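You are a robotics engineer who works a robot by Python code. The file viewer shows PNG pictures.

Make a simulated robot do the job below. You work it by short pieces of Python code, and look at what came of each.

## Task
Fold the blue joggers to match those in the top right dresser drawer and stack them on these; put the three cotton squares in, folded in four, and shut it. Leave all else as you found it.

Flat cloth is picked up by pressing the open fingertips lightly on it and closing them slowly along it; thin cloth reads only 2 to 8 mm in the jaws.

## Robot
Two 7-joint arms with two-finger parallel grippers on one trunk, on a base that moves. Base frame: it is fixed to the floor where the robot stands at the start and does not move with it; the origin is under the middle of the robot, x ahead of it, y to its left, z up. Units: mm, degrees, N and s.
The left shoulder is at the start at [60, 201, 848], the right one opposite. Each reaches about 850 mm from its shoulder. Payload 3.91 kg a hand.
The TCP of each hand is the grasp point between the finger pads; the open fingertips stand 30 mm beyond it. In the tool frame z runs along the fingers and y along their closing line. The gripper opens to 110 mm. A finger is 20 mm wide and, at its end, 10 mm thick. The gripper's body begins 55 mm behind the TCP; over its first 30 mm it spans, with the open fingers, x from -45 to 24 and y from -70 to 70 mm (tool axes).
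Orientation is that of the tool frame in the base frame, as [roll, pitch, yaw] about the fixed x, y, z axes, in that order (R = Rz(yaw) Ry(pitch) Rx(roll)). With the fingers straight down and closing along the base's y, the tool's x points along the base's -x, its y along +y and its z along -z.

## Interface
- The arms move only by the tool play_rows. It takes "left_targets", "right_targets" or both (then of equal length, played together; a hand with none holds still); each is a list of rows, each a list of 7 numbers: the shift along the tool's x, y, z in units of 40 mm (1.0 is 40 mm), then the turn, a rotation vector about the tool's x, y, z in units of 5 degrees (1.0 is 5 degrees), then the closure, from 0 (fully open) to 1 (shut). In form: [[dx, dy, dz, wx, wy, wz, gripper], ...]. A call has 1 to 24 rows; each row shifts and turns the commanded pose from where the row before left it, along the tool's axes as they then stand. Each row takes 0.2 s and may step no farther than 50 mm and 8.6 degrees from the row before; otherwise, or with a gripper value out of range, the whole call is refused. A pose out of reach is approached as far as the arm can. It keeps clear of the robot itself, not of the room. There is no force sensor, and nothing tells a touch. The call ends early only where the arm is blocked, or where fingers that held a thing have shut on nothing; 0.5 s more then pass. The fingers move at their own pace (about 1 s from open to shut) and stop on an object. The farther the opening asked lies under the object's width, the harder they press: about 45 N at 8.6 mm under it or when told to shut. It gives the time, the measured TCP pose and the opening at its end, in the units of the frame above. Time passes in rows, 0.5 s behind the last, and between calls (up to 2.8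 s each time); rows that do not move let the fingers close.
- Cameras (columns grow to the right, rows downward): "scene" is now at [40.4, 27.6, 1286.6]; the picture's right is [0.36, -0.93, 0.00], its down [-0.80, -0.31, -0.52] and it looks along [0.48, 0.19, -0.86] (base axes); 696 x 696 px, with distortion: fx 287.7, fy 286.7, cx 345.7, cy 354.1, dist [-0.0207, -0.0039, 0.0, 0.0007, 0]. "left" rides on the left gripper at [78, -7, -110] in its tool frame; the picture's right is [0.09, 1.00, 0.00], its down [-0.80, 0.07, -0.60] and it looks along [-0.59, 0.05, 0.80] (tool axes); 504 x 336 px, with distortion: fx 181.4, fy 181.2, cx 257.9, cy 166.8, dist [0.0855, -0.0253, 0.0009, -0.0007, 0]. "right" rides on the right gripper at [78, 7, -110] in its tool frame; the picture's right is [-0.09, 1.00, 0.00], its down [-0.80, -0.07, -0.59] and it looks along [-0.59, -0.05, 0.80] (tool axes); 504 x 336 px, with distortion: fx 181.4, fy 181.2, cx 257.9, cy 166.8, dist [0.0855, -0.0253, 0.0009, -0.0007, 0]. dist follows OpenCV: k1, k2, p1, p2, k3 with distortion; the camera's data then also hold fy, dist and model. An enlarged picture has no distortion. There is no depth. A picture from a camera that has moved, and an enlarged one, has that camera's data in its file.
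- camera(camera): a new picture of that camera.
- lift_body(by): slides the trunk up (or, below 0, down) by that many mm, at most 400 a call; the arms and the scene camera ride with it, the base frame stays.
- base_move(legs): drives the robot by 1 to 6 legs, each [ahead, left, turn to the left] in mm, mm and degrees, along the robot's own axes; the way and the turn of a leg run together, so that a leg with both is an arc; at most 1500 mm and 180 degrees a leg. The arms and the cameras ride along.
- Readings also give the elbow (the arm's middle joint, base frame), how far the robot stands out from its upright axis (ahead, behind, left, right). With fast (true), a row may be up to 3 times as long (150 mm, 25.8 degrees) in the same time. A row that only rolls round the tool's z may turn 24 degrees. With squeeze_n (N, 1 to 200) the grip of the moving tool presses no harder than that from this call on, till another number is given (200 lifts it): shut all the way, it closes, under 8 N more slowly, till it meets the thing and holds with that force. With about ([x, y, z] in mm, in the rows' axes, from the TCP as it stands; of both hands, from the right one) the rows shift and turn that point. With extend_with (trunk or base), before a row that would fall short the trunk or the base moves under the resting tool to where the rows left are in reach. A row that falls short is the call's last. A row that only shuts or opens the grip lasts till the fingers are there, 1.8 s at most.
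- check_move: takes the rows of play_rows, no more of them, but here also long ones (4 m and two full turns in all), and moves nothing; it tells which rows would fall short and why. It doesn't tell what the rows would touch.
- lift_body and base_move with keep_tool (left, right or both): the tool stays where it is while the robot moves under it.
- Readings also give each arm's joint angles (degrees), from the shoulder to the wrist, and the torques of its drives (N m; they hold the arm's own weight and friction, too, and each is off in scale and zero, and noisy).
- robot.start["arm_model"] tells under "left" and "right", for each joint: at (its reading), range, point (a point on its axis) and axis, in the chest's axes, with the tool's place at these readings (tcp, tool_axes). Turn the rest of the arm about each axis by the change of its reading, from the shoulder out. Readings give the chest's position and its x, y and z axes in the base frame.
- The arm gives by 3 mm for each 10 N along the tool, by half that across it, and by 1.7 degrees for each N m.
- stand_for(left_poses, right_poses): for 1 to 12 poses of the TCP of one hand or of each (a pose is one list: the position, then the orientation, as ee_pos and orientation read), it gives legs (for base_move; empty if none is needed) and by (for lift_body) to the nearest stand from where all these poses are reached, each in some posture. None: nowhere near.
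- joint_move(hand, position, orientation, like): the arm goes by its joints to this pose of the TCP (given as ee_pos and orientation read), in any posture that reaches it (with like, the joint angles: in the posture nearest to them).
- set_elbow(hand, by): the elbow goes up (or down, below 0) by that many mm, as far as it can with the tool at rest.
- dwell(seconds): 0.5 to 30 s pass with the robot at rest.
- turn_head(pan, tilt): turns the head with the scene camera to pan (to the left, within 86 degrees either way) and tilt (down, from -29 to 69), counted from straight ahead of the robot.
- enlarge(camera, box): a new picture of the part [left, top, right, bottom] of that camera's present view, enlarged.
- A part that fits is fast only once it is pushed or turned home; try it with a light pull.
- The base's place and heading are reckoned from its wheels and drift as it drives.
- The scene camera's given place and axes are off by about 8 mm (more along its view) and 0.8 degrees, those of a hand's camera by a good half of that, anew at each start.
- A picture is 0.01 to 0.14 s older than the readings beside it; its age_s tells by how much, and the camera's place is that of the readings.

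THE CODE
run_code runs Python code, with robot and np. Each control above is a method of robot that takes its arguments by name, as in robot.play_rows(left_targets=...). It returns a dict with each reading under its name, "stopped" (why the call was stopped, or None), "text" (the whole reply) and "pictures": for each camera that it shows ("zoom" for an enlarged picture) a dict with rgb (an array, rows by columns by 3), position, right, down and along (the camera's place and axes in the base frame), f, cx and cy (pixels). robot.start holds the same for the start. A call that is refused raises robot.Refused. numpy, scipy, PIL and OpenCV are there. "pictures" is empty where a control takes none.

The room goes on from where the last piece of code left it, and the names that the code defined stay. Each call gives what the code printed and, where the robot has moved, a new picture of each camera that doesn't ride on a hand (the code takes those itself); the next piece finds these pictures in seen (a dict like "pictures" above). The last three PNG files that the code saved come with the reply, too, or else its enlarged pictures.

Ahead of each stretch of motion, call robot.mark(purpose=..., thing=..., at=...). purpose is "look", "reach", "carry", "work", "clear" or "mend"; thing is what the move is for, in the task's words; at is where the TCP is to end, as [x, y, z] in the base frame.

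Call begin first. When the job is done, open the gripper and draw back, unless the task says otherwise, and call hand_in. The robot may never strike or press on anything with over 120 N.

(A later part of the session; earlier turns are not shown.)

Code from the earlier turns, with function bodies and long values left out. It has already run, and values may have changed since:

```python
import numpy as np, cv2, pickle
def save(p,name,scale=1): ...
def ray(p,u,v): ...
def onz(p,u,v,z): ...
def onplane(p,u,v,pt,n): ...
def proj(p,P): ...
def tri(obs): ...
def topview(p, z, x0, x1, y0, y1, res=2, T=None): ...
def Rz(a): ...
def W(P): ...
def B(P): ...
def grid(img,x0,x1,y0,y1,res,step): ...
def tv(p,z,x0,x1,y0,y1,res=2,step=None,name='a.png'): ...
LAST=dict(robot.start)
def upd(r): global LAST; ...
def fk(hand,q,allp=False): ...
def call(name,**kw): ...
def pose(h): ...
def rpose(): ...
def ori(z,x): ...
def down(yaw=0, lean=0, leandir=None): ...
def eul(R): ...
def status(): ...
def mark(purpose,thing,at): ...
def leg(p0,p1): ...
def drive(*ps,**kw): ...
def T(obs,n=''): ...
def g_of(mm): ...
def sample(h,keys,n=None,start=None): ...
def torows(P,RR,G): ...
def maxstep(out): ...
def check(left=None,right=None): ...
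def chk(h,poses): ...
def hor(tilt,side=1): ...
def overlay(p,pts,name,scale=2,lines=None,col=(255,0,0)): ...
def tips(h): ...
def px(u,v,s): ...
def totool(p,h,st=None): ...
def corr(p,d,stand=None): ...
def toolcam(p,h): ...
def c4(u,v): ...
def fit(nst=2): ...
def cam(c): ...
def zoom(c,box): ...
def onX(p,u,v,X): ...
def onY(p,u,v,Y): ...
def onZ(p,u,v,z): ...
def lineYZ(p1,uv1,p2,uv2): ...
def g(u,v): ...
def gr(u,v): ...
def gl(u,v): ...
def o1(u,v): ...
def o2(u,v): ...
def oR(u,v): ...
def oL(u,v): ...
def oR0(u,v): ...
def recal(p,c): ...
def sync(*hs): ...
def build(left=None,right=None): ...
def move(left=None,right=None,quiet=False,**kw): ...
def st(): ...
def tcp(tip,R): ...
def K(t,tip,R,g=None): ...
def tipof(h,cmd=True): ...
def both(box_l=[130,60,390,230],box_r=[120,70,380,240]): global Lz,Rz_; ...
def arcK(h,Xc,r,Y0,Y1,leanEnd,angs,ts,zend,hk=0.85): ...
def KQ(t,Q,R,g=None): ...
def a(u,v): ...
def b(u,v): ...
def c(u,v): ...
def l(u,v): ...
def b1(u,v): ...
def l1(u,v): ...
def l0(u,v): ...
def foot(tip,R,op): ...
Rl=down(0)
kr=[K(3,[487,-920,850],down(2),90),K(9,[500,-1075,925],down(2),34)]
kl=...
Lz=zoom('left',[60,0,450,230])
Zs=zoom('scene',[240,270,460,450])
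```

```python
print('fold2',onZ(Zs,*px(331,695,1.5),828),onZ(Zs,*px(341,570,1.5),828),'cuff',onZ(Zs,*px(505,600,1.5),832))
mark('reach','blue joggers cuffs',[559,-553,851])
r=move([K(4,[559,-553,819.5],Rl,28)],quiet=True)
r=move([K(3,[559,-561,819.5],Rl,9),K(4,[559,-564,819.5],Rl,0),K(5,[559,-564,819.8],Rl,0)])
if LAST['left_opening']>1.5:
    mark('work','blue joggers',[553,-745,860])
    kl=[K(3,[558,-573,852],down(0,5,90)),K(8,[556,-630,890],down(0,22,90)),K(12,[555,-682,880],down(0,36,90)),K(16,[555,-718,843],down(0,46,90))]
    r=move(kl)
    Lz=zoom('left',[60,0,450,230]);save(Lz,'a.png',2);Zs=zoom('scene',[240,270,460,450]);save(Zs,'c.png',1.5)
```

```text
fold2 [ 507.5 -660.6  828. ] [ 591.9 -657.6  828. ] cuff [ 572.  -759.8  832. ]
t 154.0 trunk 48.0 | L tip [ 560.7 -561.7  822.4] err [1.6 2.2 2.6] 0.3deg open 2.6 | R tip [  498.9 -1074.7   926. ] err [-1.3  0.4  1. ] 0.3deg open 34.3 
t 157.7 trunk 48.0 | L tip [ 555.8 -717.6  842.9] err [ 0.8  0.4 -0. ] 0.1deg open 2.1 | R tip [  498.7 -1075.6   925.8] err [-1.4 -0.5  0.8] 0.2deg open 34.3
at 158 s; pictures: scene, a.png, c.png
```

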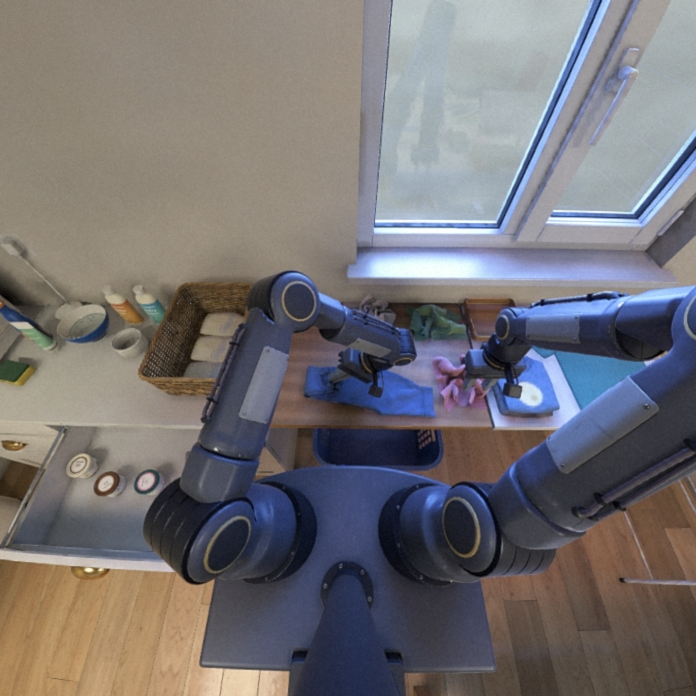

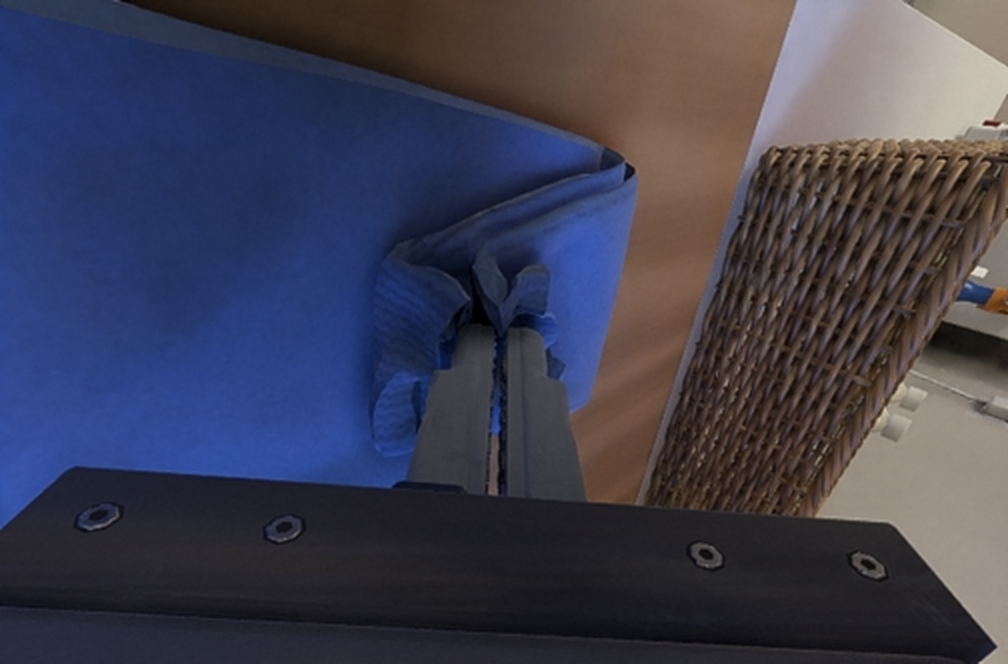

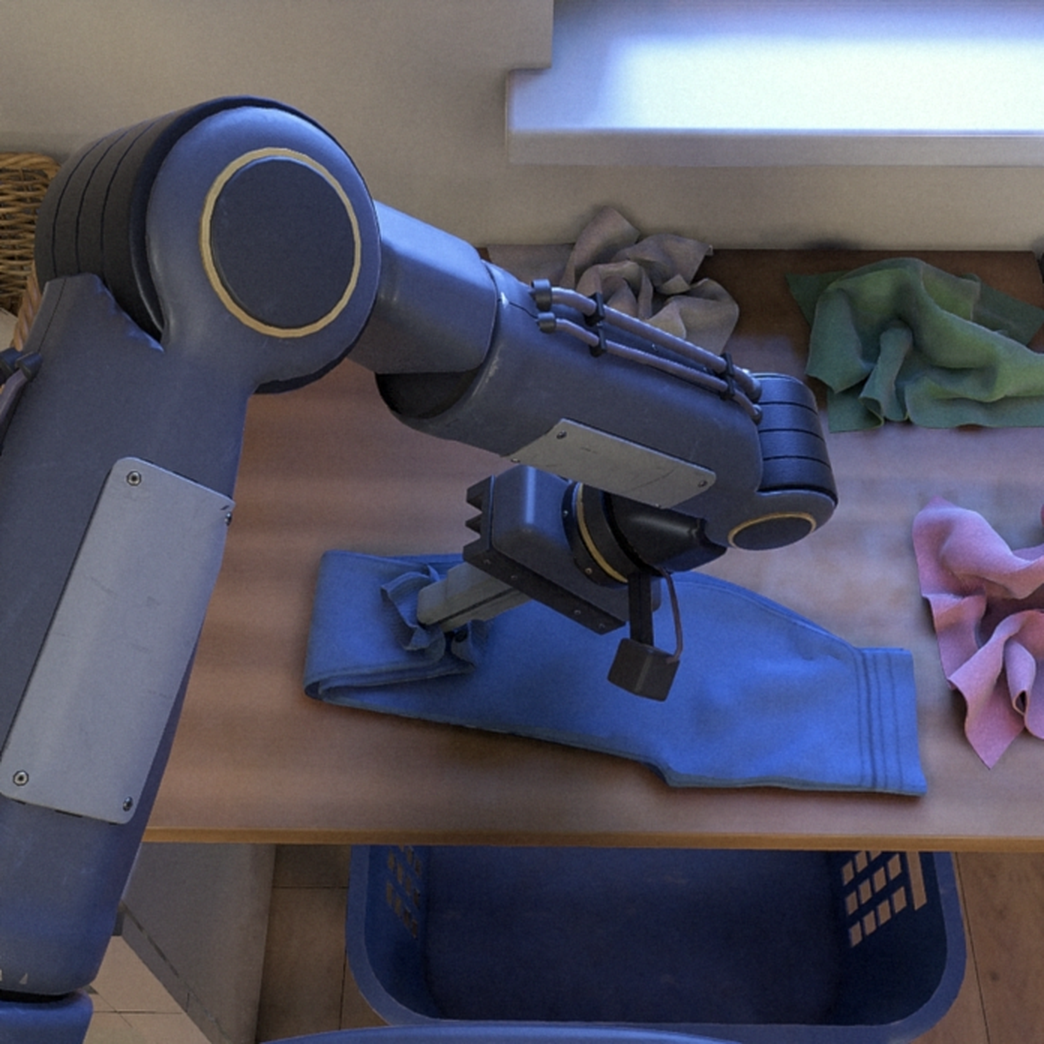

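```python
mark('clear','blue joggers cuffs',[545,-600,950])
kl=[K(4,[555,-727,841],down(0,25,90),20),K(10,[555,-782,838.5],down(0,10,90),20),K(14,[553,-780,880],down(0,6,90),30)]
r=move(kl,quiet=True)
mark('reach','blue joggers waistband',[490,-985,880])
kl=[K(12,[520,-545,990],down(0),60)]
kr=[K(6,[495,-1010,900],down(2),34),K(12,[492,-984,852],down(2),34)]
check(kl,kr)
r=move(kl,kr)
Rz_=zoom('right',[60,0,450,230]);overlay(Rz_,[],'a.png',2,foot([492,-984,824],down(2),34));Zs=zoom('scene',[240,270,460,450]);save(Zs,'c.png',1.5)
Lz=zoom('left',[0,0,300,200]);save(Lz,'b.png',2)
```

```text
{'left': (np.float64(28.9), np.float64(0.7)), 'right': (np.float64(14.1), np.float64(0.0))}
every row is in reach
t 164.2 trunk 48.0 | L tip [ 520.3 -544.   990. ] err [0.3 0.9 0. ] 0.4deg open 60.1 | R tip [ 491.1 -984.   853.6] err [-1.   0.1  1.6] 0.3deg open 34.3
at 164 s; pictures: scene, a.png, c.png, b.png
```

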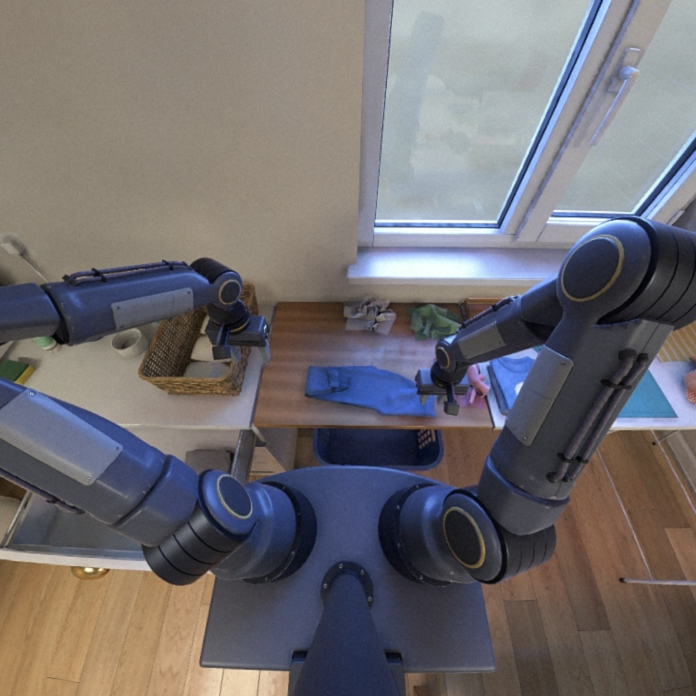

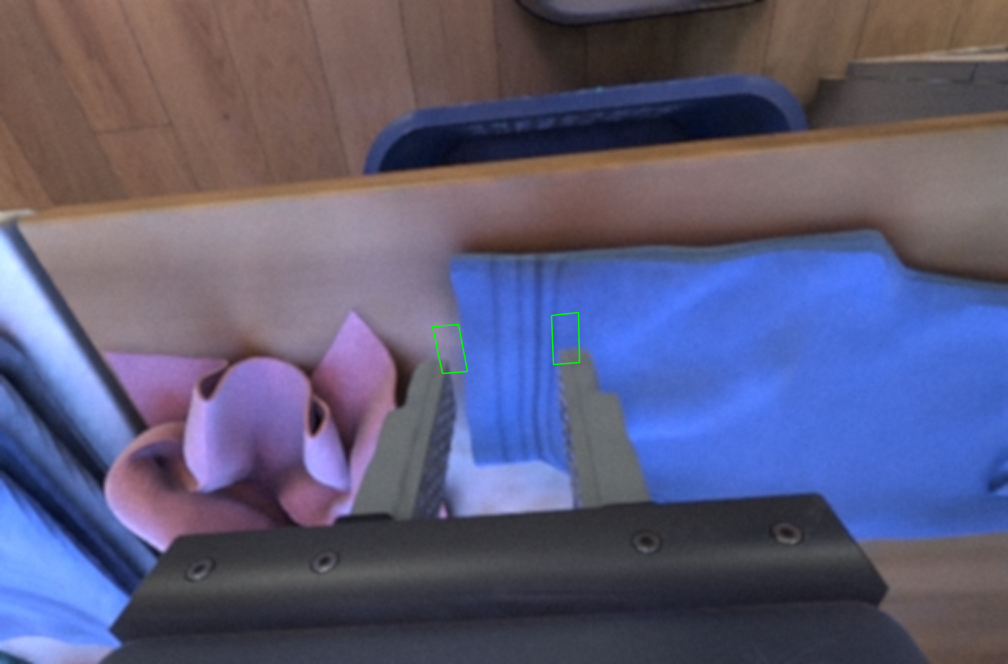

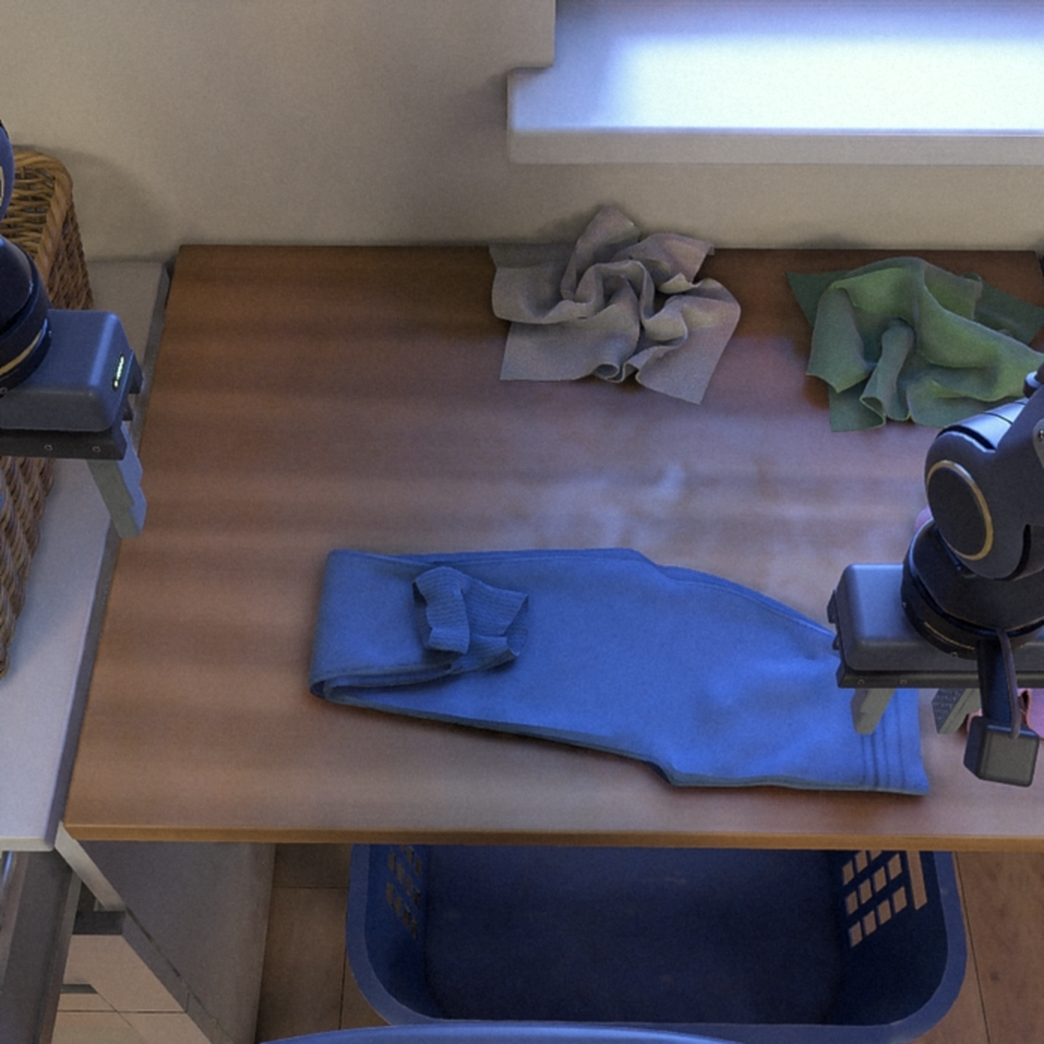

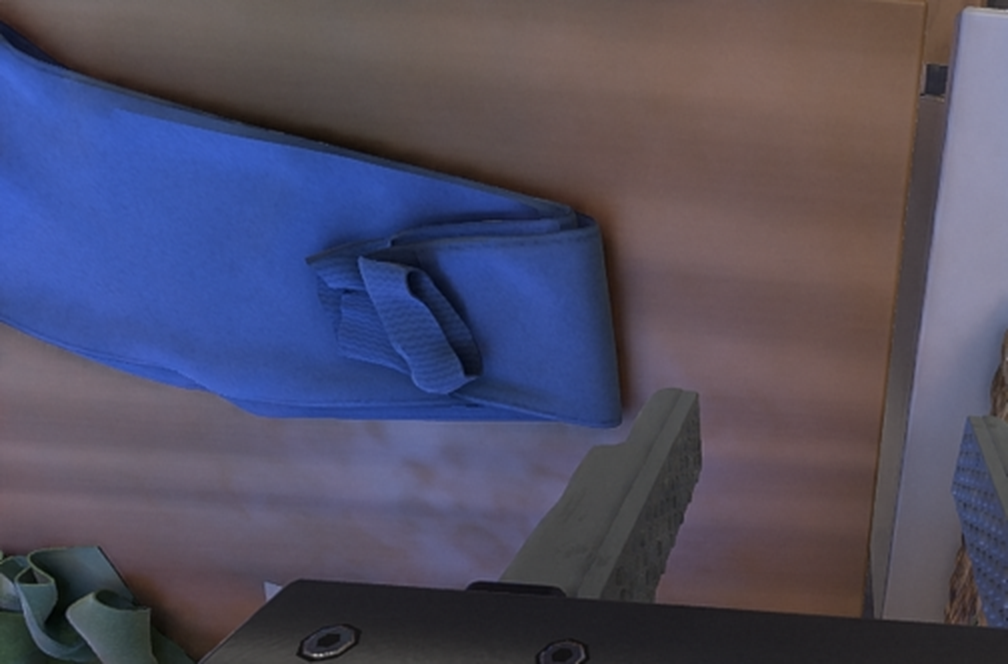

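```python
def s_(u,v): return (Zs,*px(u,v,1.5))
def l(u,v): return (Lz,*px(u,v,2))
T([s_(412,580),l(478,377)],'hem far corner')
T([s_(424,645),l(415,268)],'hem near corner')
T([s_(467,654),l(358,257)],'hem fold near')
T([s_(516,658),l(305,258)],'inner cuff corner')
T([s_(311,686),l(598,224)],'fold near')
T([s_(329,551),l(620,425)],'fold far')
Za=zoom('scene',[290,340,406,456]);save(Za,'a.png',1.5)
```

```text
hem far corner [ 575.6 -703.7  846.1] [0.1 0.1]
hem near corner [ 529.2 -714.4  851.5] [0.5 0.5]
hem fold near [ 528.  -739.3  845.6] [0.2 0.2]
inner cuff corner [ 532.2 -767.8  835.9] [1.1 1.1]
fold near [ 511.7 -647.4  827.6] [1.3 1.3]
fold far [ 603.5 -648.6  829. ] [1. 1.]
at 164 s; pictures: a.png
```

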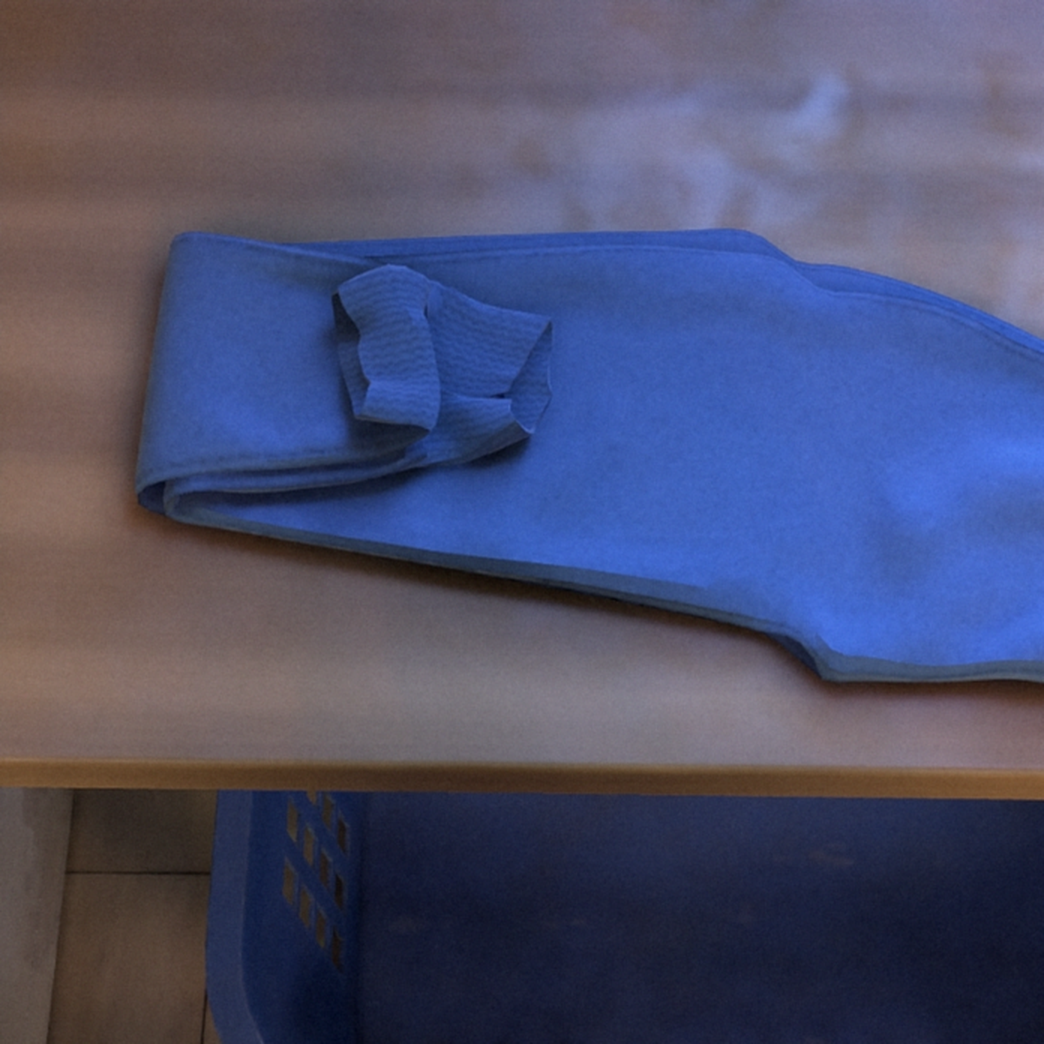

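```python
mark('mend','blue joggers cuffs',[552,-765,880])
Rp=down(0,35,-90)
kl=[K(7,[550,-680,895],down(0,28,-90),40),K(11,[552,-704,854.5],Rp,40),K(18,[552,-780,854],Rp,40),K(22,[550,-765,900],down(0,28,-90),40)]
check(kl)
r=move(kl)
Lz=zoom('left',[60,0,450,230]);save(Lz,'a.png',2);Za=zoom('scene',[290,340,406,456]);save(Za,'b.png',1.5)
```

```text
{'left': (np.float64(28.0), np.float64(4.9))}
every row is in reach
t 169.1 trunk 48.0 | L tip [ 550.3 -764.   899.2] err [ 0.3  1.  -0.8] 0.2deg open 40.0 | R tip [ 491.1 -984.1  853.6] err [-1.   0.   1.6] 0.3deg open 34.3
at 169 s; pictures: scene, a.png, b.png
```

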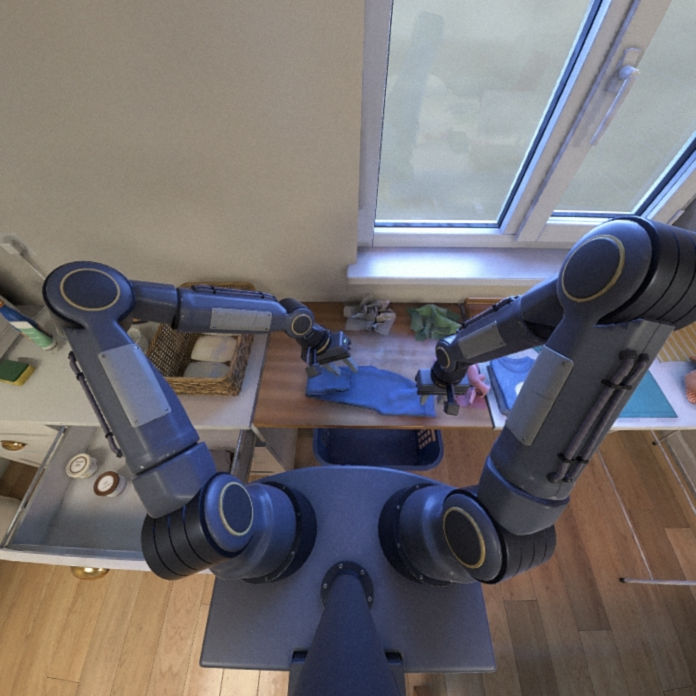

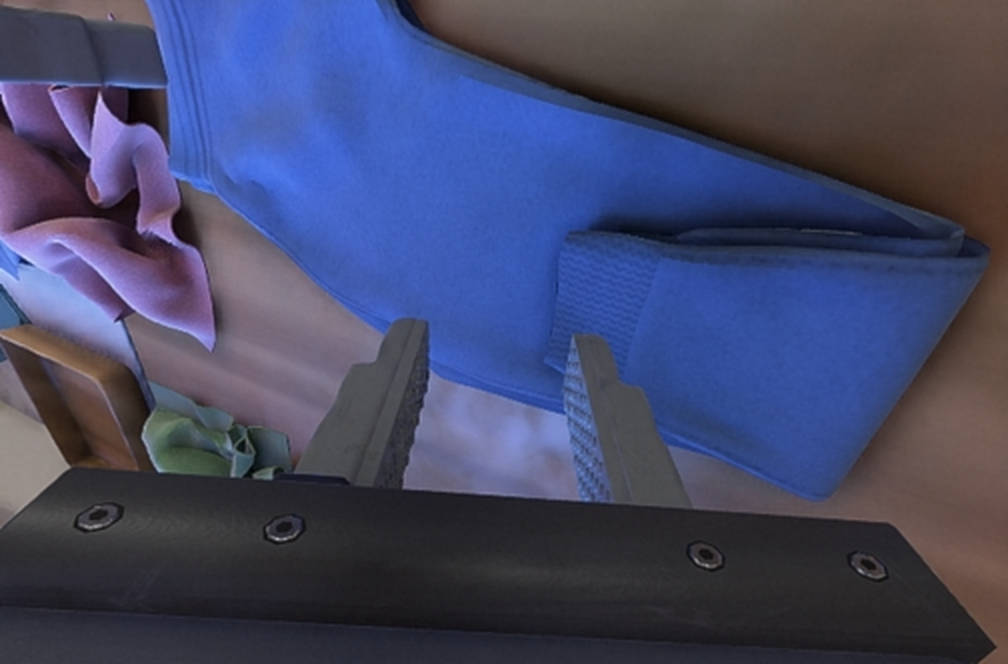

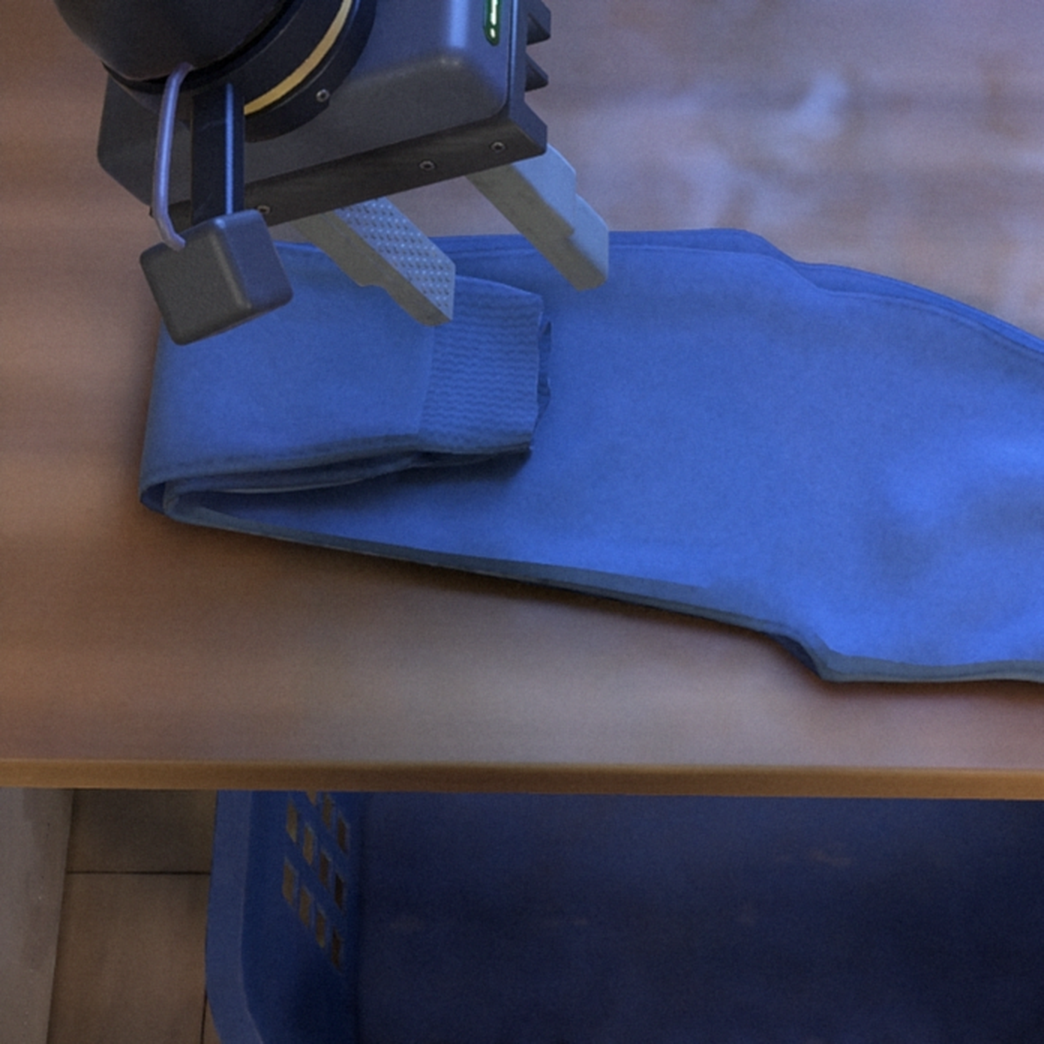

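```python
mark('reach','blue joggers waistband',[494,-988,851])
Ra=down(1,7,90)
kl=[K(4,[535,-700,950],down(0,20,-90),50),K(16,[420,-380,1010],down(0),60)]
kr=[K(11,[495,-986,845],Ra,34),K(16,[495,-988,820],Ra,34)]
check(kl,kr)
r=move(kl,kr)
r=move(None,[K(3,[495,-977,820.5],down(1,11,90),12),K(4,[495,-973,821],down(1,12,90),0),K(5,[495,-973,821.3],down(1,12,90),0)])
Rz_=zoom('right',[120,30,380,200]);save(Rz_,'a.png',2)
```

```text
{'left': (np.float64(35.2), np.float64(2.4)), 'right': (np.float64(6.7), np.float64(0.9))}
every row is in reach
t 173.2 trunk 48.0 | L tip [ 421.4 -379.5 1009.8] err [ 1.4  0.6 -0.2] 0.1deg open 60.3 | R tip [ 494.  -988.3  823.4] err [-0.9 -0.4  3.4] 0.3deg open 34.6 
t 174.4 trunk 48.0 | L tip [ 421.3 -379.7 1009.9] err [ 1.3  0.3 -0.1] 0.1deg open 60.3 | R tip [ 494.2 -974.   824.5] err [-0.7 -1.   3.3] 0.1deg open 5.7
at 174 s; pictures: scene, a.png
```

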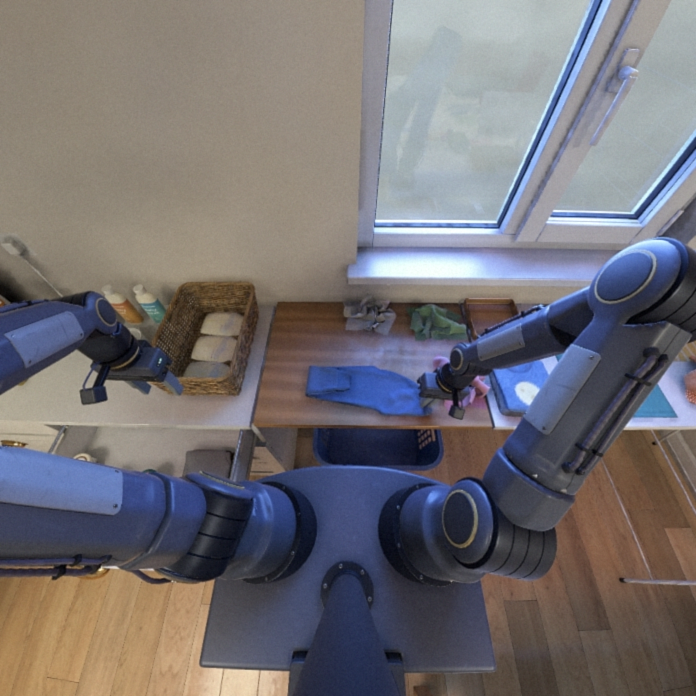

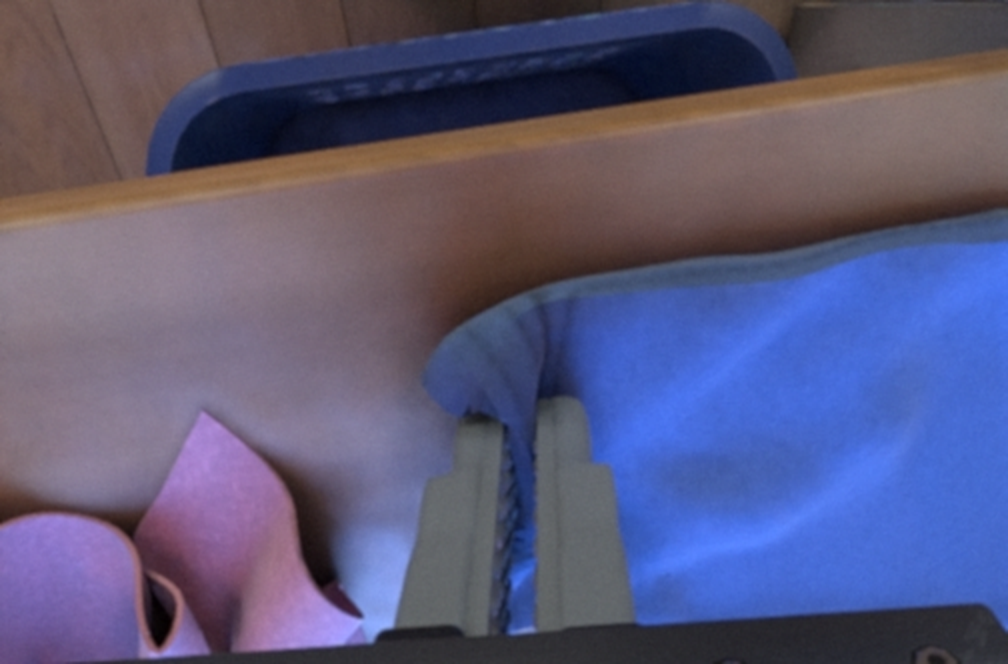

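```python
mark('work','blue joggers',[495,-668,895])
kr=[K(3,[495,-960,860],down(1,10,90)),K(7,[495,-900,925],down(1,1,90)),K(11,[495,-822,952],down(1,14,-90)),K(15,[495,-742,925],down(1,28,-90)),K(19,[495,-688,874],down(1,40,-90))]
check(None,kr)
r=move(None,kr)
Rz_=zoom('right',[60,0,450,230]);save(Rz_,'a.png',2);Zs=zoom('scene',[240,270,460,450]);save(Zs,'c.png',1.5)
Lz=cam('left');save(Lz,'b.png',2)
```

```text
{'right': (np.float64(25.7), np.float64(4.1))}
every row is in reach
t 178.7 trunk 48.0 | L tip [ 421.3 -378.9 1009.6] err [ 1.3  1.1 -0.4] 0.1deg open 60.3 | R tip [ 494.3 -688.   874.8] err [-0.5  0.   0.8] 0.2deg open 5.2
at 179 s; pictures: scene, a.png, c.png, b.png
```

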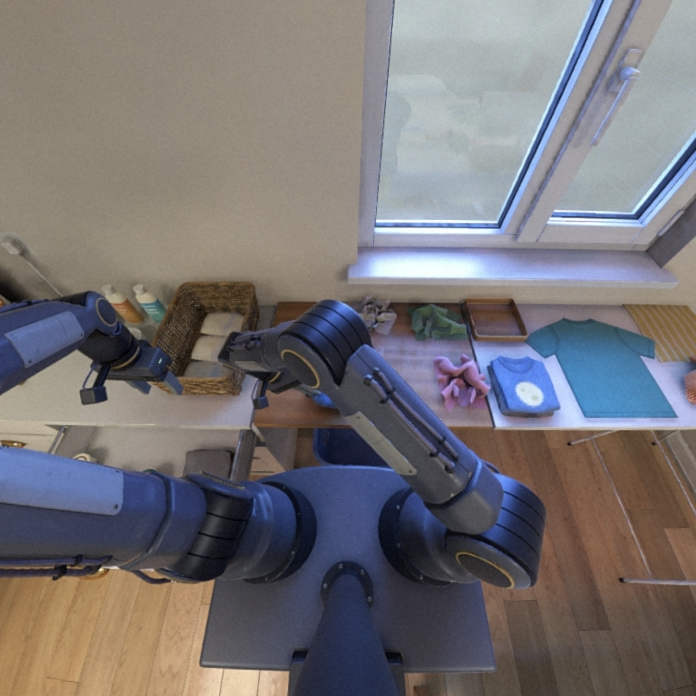

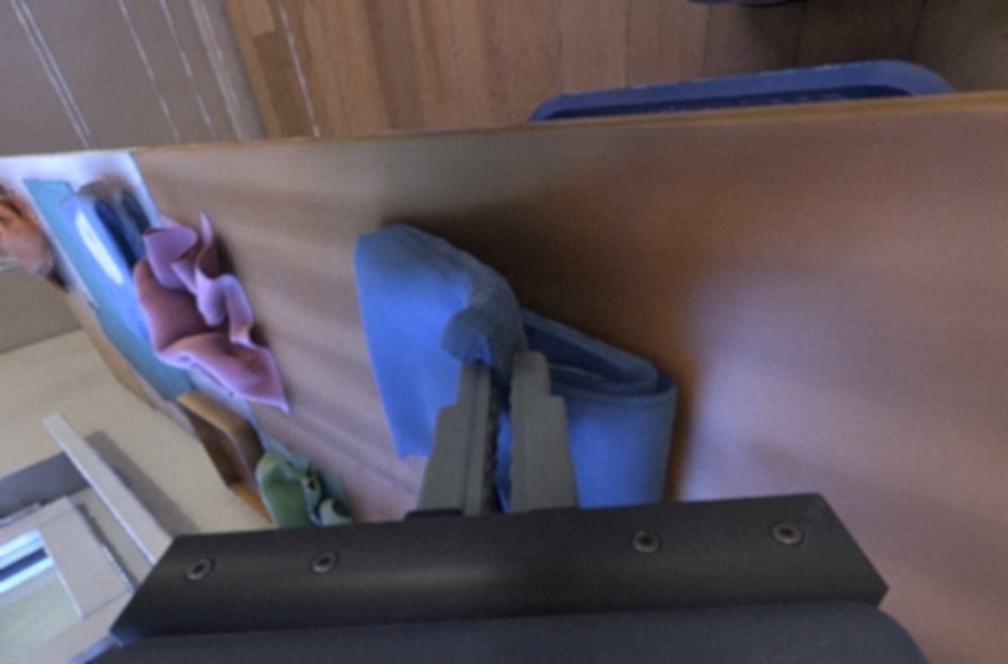

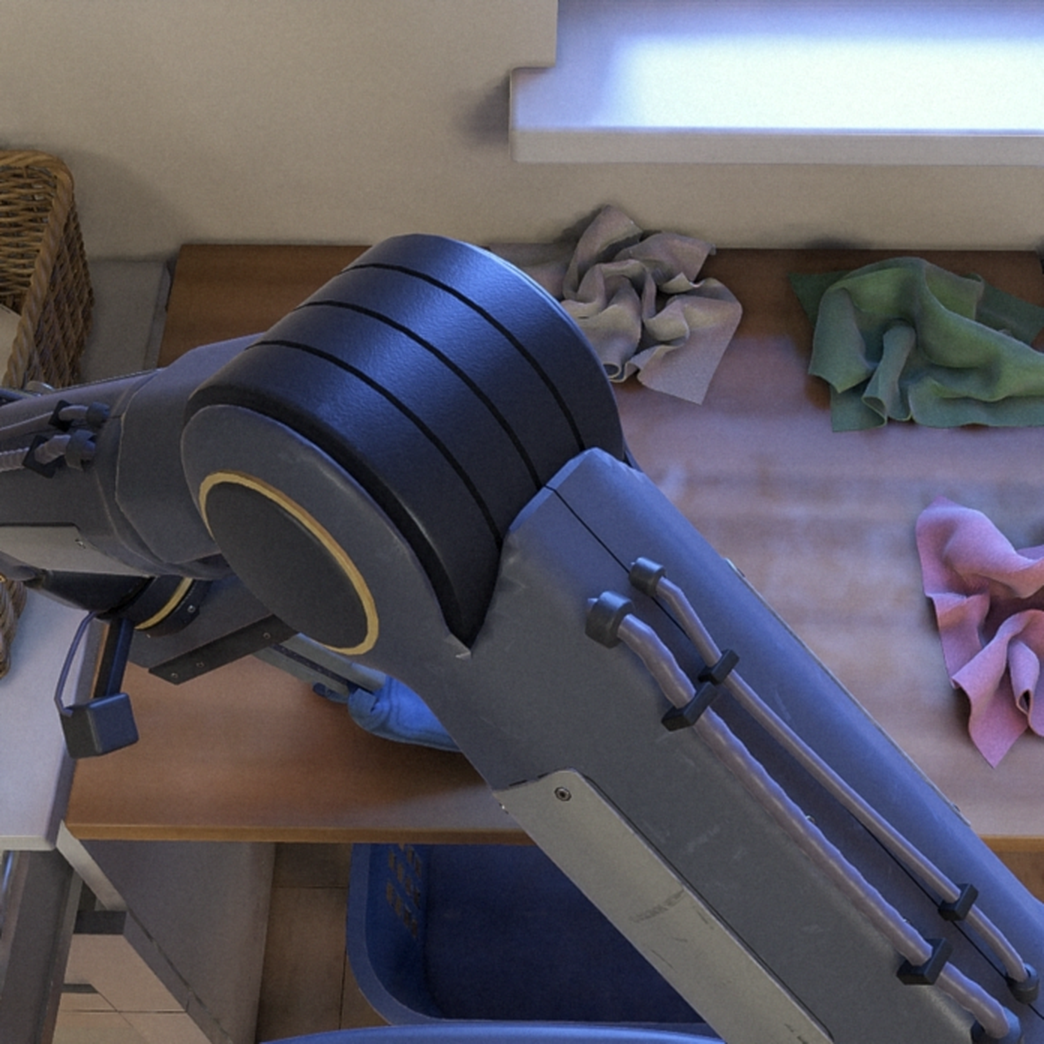

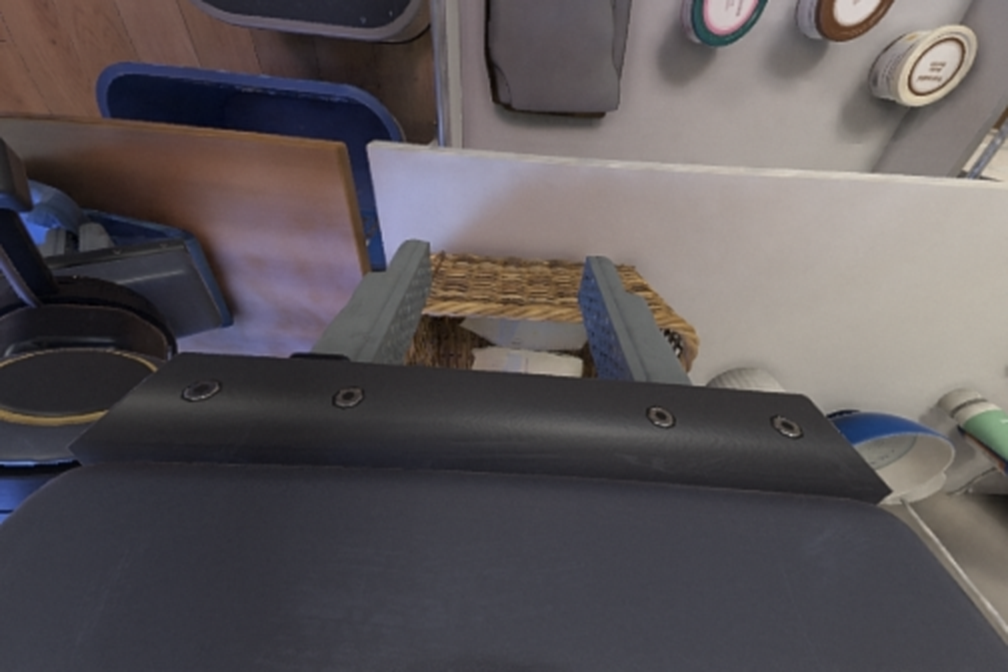

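```python
print('fold3',[onZ(Rz_,*px(u,v,2),832) for u,v in[(356,245),(372,350),(398,455)]])
print('fold2',[onZ(Rz_,*px(u,v,2),829) for u,v in[(675,385),(667,495)]])
print('centre fold',[onZ(Rz_,*px(u,v,2),836) for u,v in[(400,226),(450,245)]])
overlay(Rz_,[[495,-668,845],[460,-640,840],[549,-640,840]],'a.png',2)
```

```text
fold3 [array([ 477.7, -824.5,  832. ]), array([ 540. , -836.5,  832. ]), array([ 622.1, -840. ,  832. ])]
fold2 [array([ 506.8, -649.3,  829. ]), array([ 558.5, -646.5,  829. ])]
centre fold [array([ 463.5, -779.5,  836. ]), array([ 468.1, -748.8,  836. ])]
at 179 s; pictures: a.png
```

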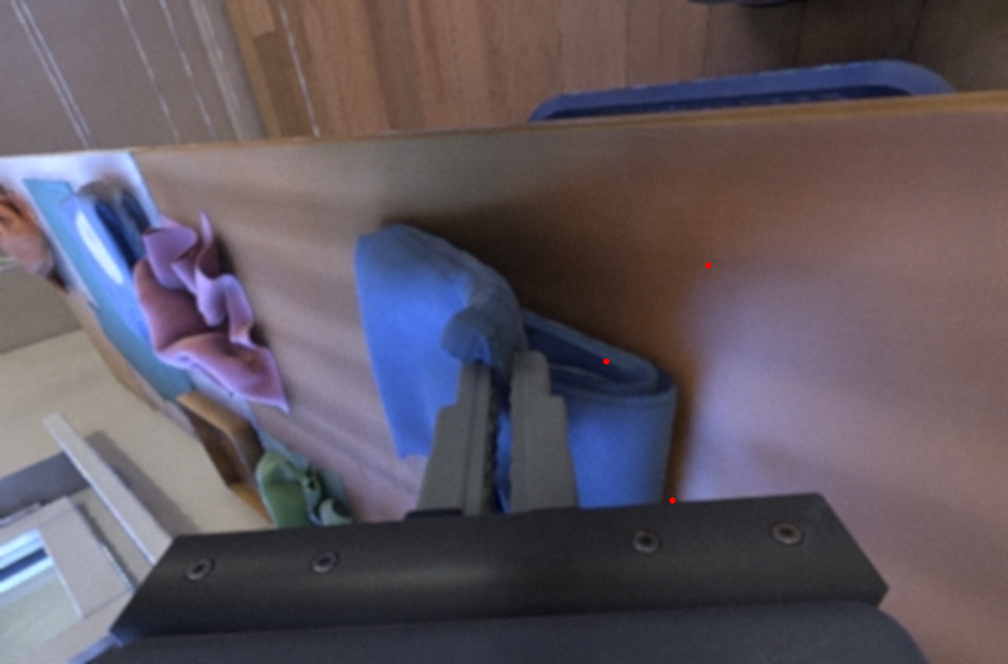

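```python
def KF(t,F,R,op,side):
    # F: inner tip corner of the finger on side*y of the tool
    return K(t,np.array(F,float)-side*op/2*R[:,1],R,op)
mark('work','blue joggers',[495,-650,870])
r=move(None,[K(5,[496,-665,846],down(1,36,-90))],quiet=True)
Rz_=zoom('right',[60,0,450,230]);save(Rz_,'a.png',2)
mark('clear','blue joggers',[500,-720,940])
kr=[KF(4,[496,-668,843],down(1,12,-90),26,-1),KF(9,[496,-654,843],down(1,15,90),32,-1),KF(14,[496,-612,842],down(1,18,90),32,-1),KF(18,[496,-620,885],down(1,14,90),32,-1),K(24,[490,-800,930],down(1,3,90),32)]
check(None,kr)
r=move(None,kr)
Rz_=zoom('right',[150,0,504,230]);save(Rz_,'b.png',2);Lz=zoom('left',[0,40,200,200]);save(Lz,'c.png',2)
```

```text
{'right': (np.float64(44.2), np.float64(7.1))}
every row is in reach
t 185.8 trunk 48.0 | L tip [ 421.4 -379.1 1009.7] err [ 1.4  1.  -0.3] 0.1deg open 60.3 | R tip [ 489.  -800.2  931.4] err [-1.  -0.2  1.4] 0.2deg open 32.5
at 186 s; pictures: scene, a.png, b.png, c.png
```

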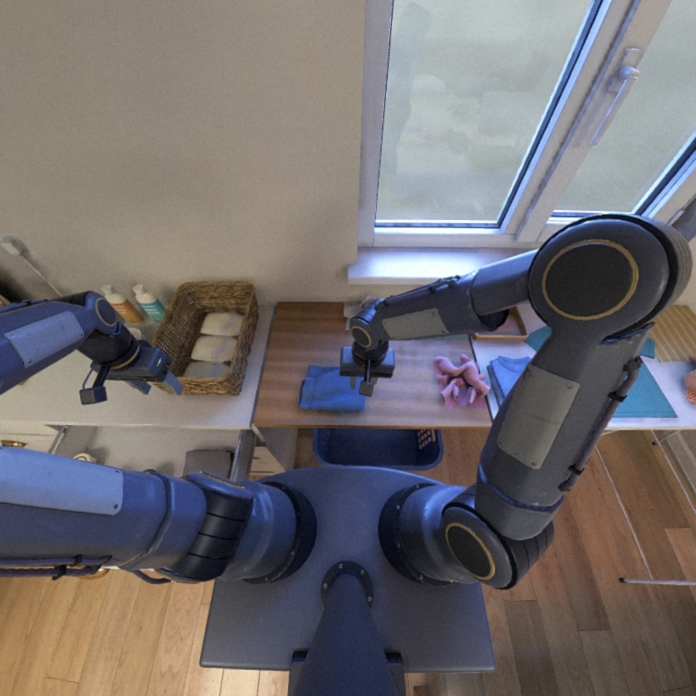

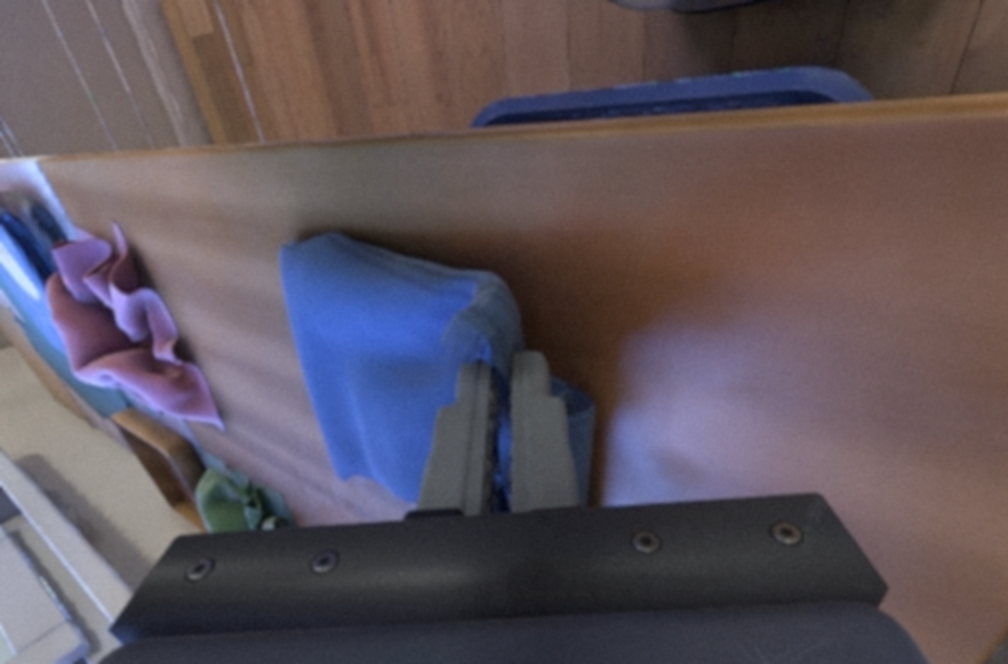

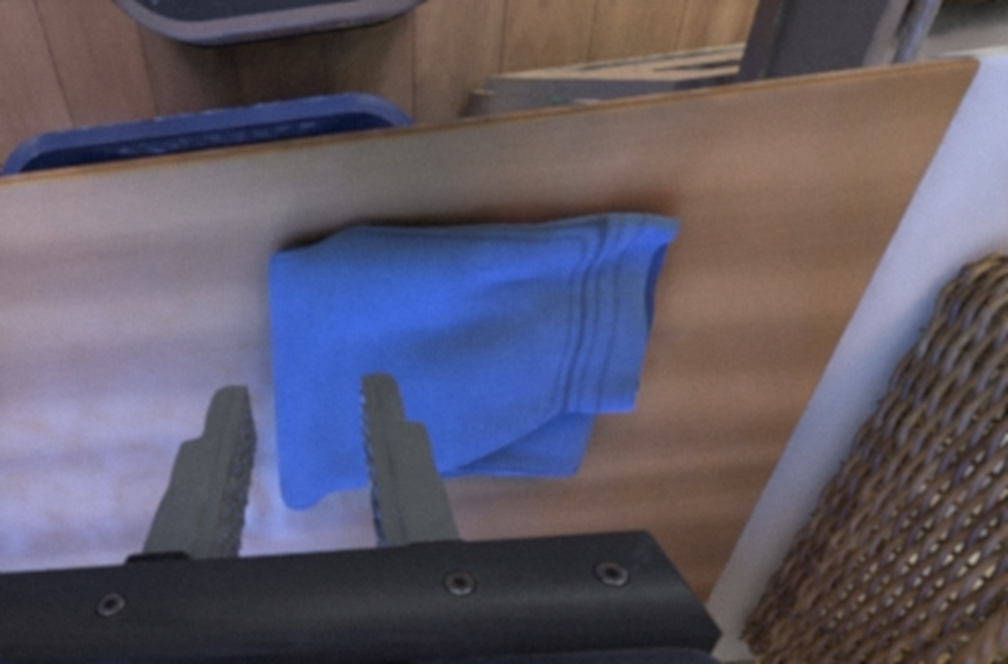

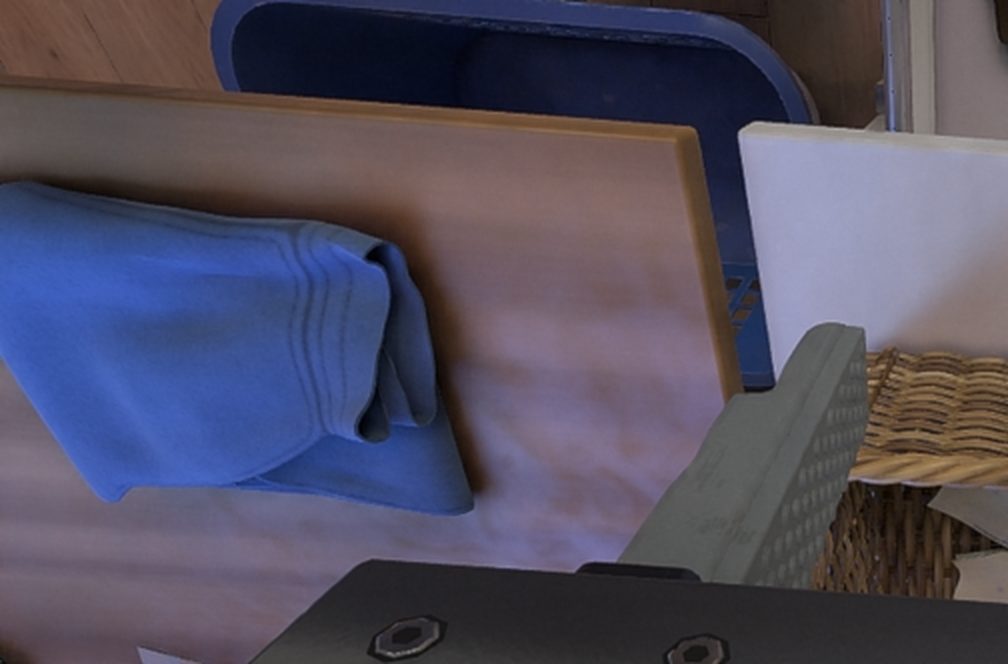

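```python
Za=zoom('scene',[280,335,396,451]);save(Za,'a.png',1.5)
def r_(u,v): return (Rz_,*px(u,v,2))
def l(u,v): return (Lz,*px(u,v,2))
T([r_(578,474),l(472,510)],'fold2 far')
T([r_(290,508),l(112,502)],'fold3 far')
T([r_(678,222),l(388,243)],'band near corner')
T([r_(634,410),l(428,424)],'band far corner (lower)')
T([r_(355,226),l(25,181)],'crotch')
print(onZ(Rz_,*px(272,255,2),832),onZ(Rz_,*px(591,420,2),829))
tv(Rz_,836,420,660,-870,-580,0.3,25,'b.png');
```

```text
fold2 far [ 607.6 -647.   827.9] [0.8 0.8]
fold3 far [ 614.5 -817.   830.4] [1.7 1.7]
band near corner [ 472.9 -633.3  829.6] [0.6 0.6]
band far corner (lower) [ 552.3 -638.1  844.1] [4.1 4.1]
crotch [ 464.8 -772.2  819.7] [1.4 1.4]
[ 469.  -809.7  832. ] [ 570.9 -648.2  829. ]
at 186 s; pictures: a.png, b.png
```

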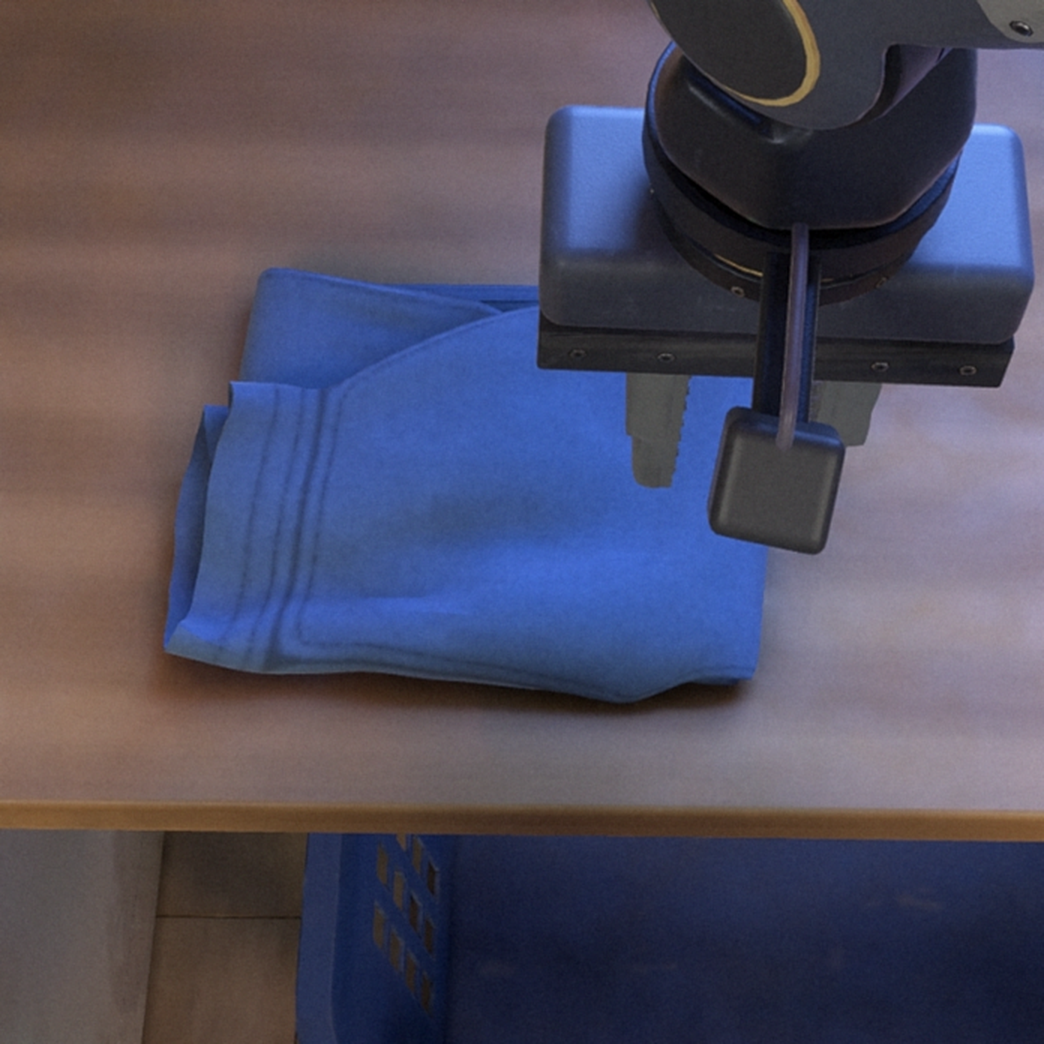

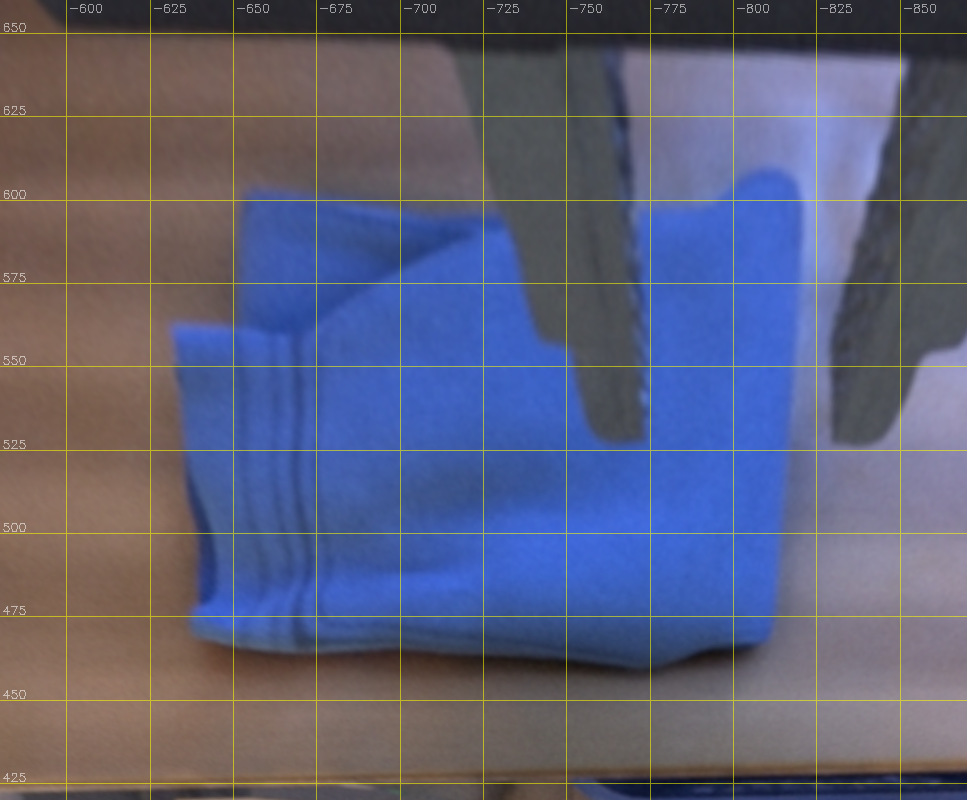

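```python
Ld=zoom('left',[200,0,504,120]);save(Ld,'a.png',2)
Sd=zoom('scene',[0,380,280,620]);save(Sd,'b.png',1.5)
tv(Ld,625,250,480,-480,100,0.6,50,'c.png');
```

```text
at 186 s; pictures: a.png, b.png, c.png
```

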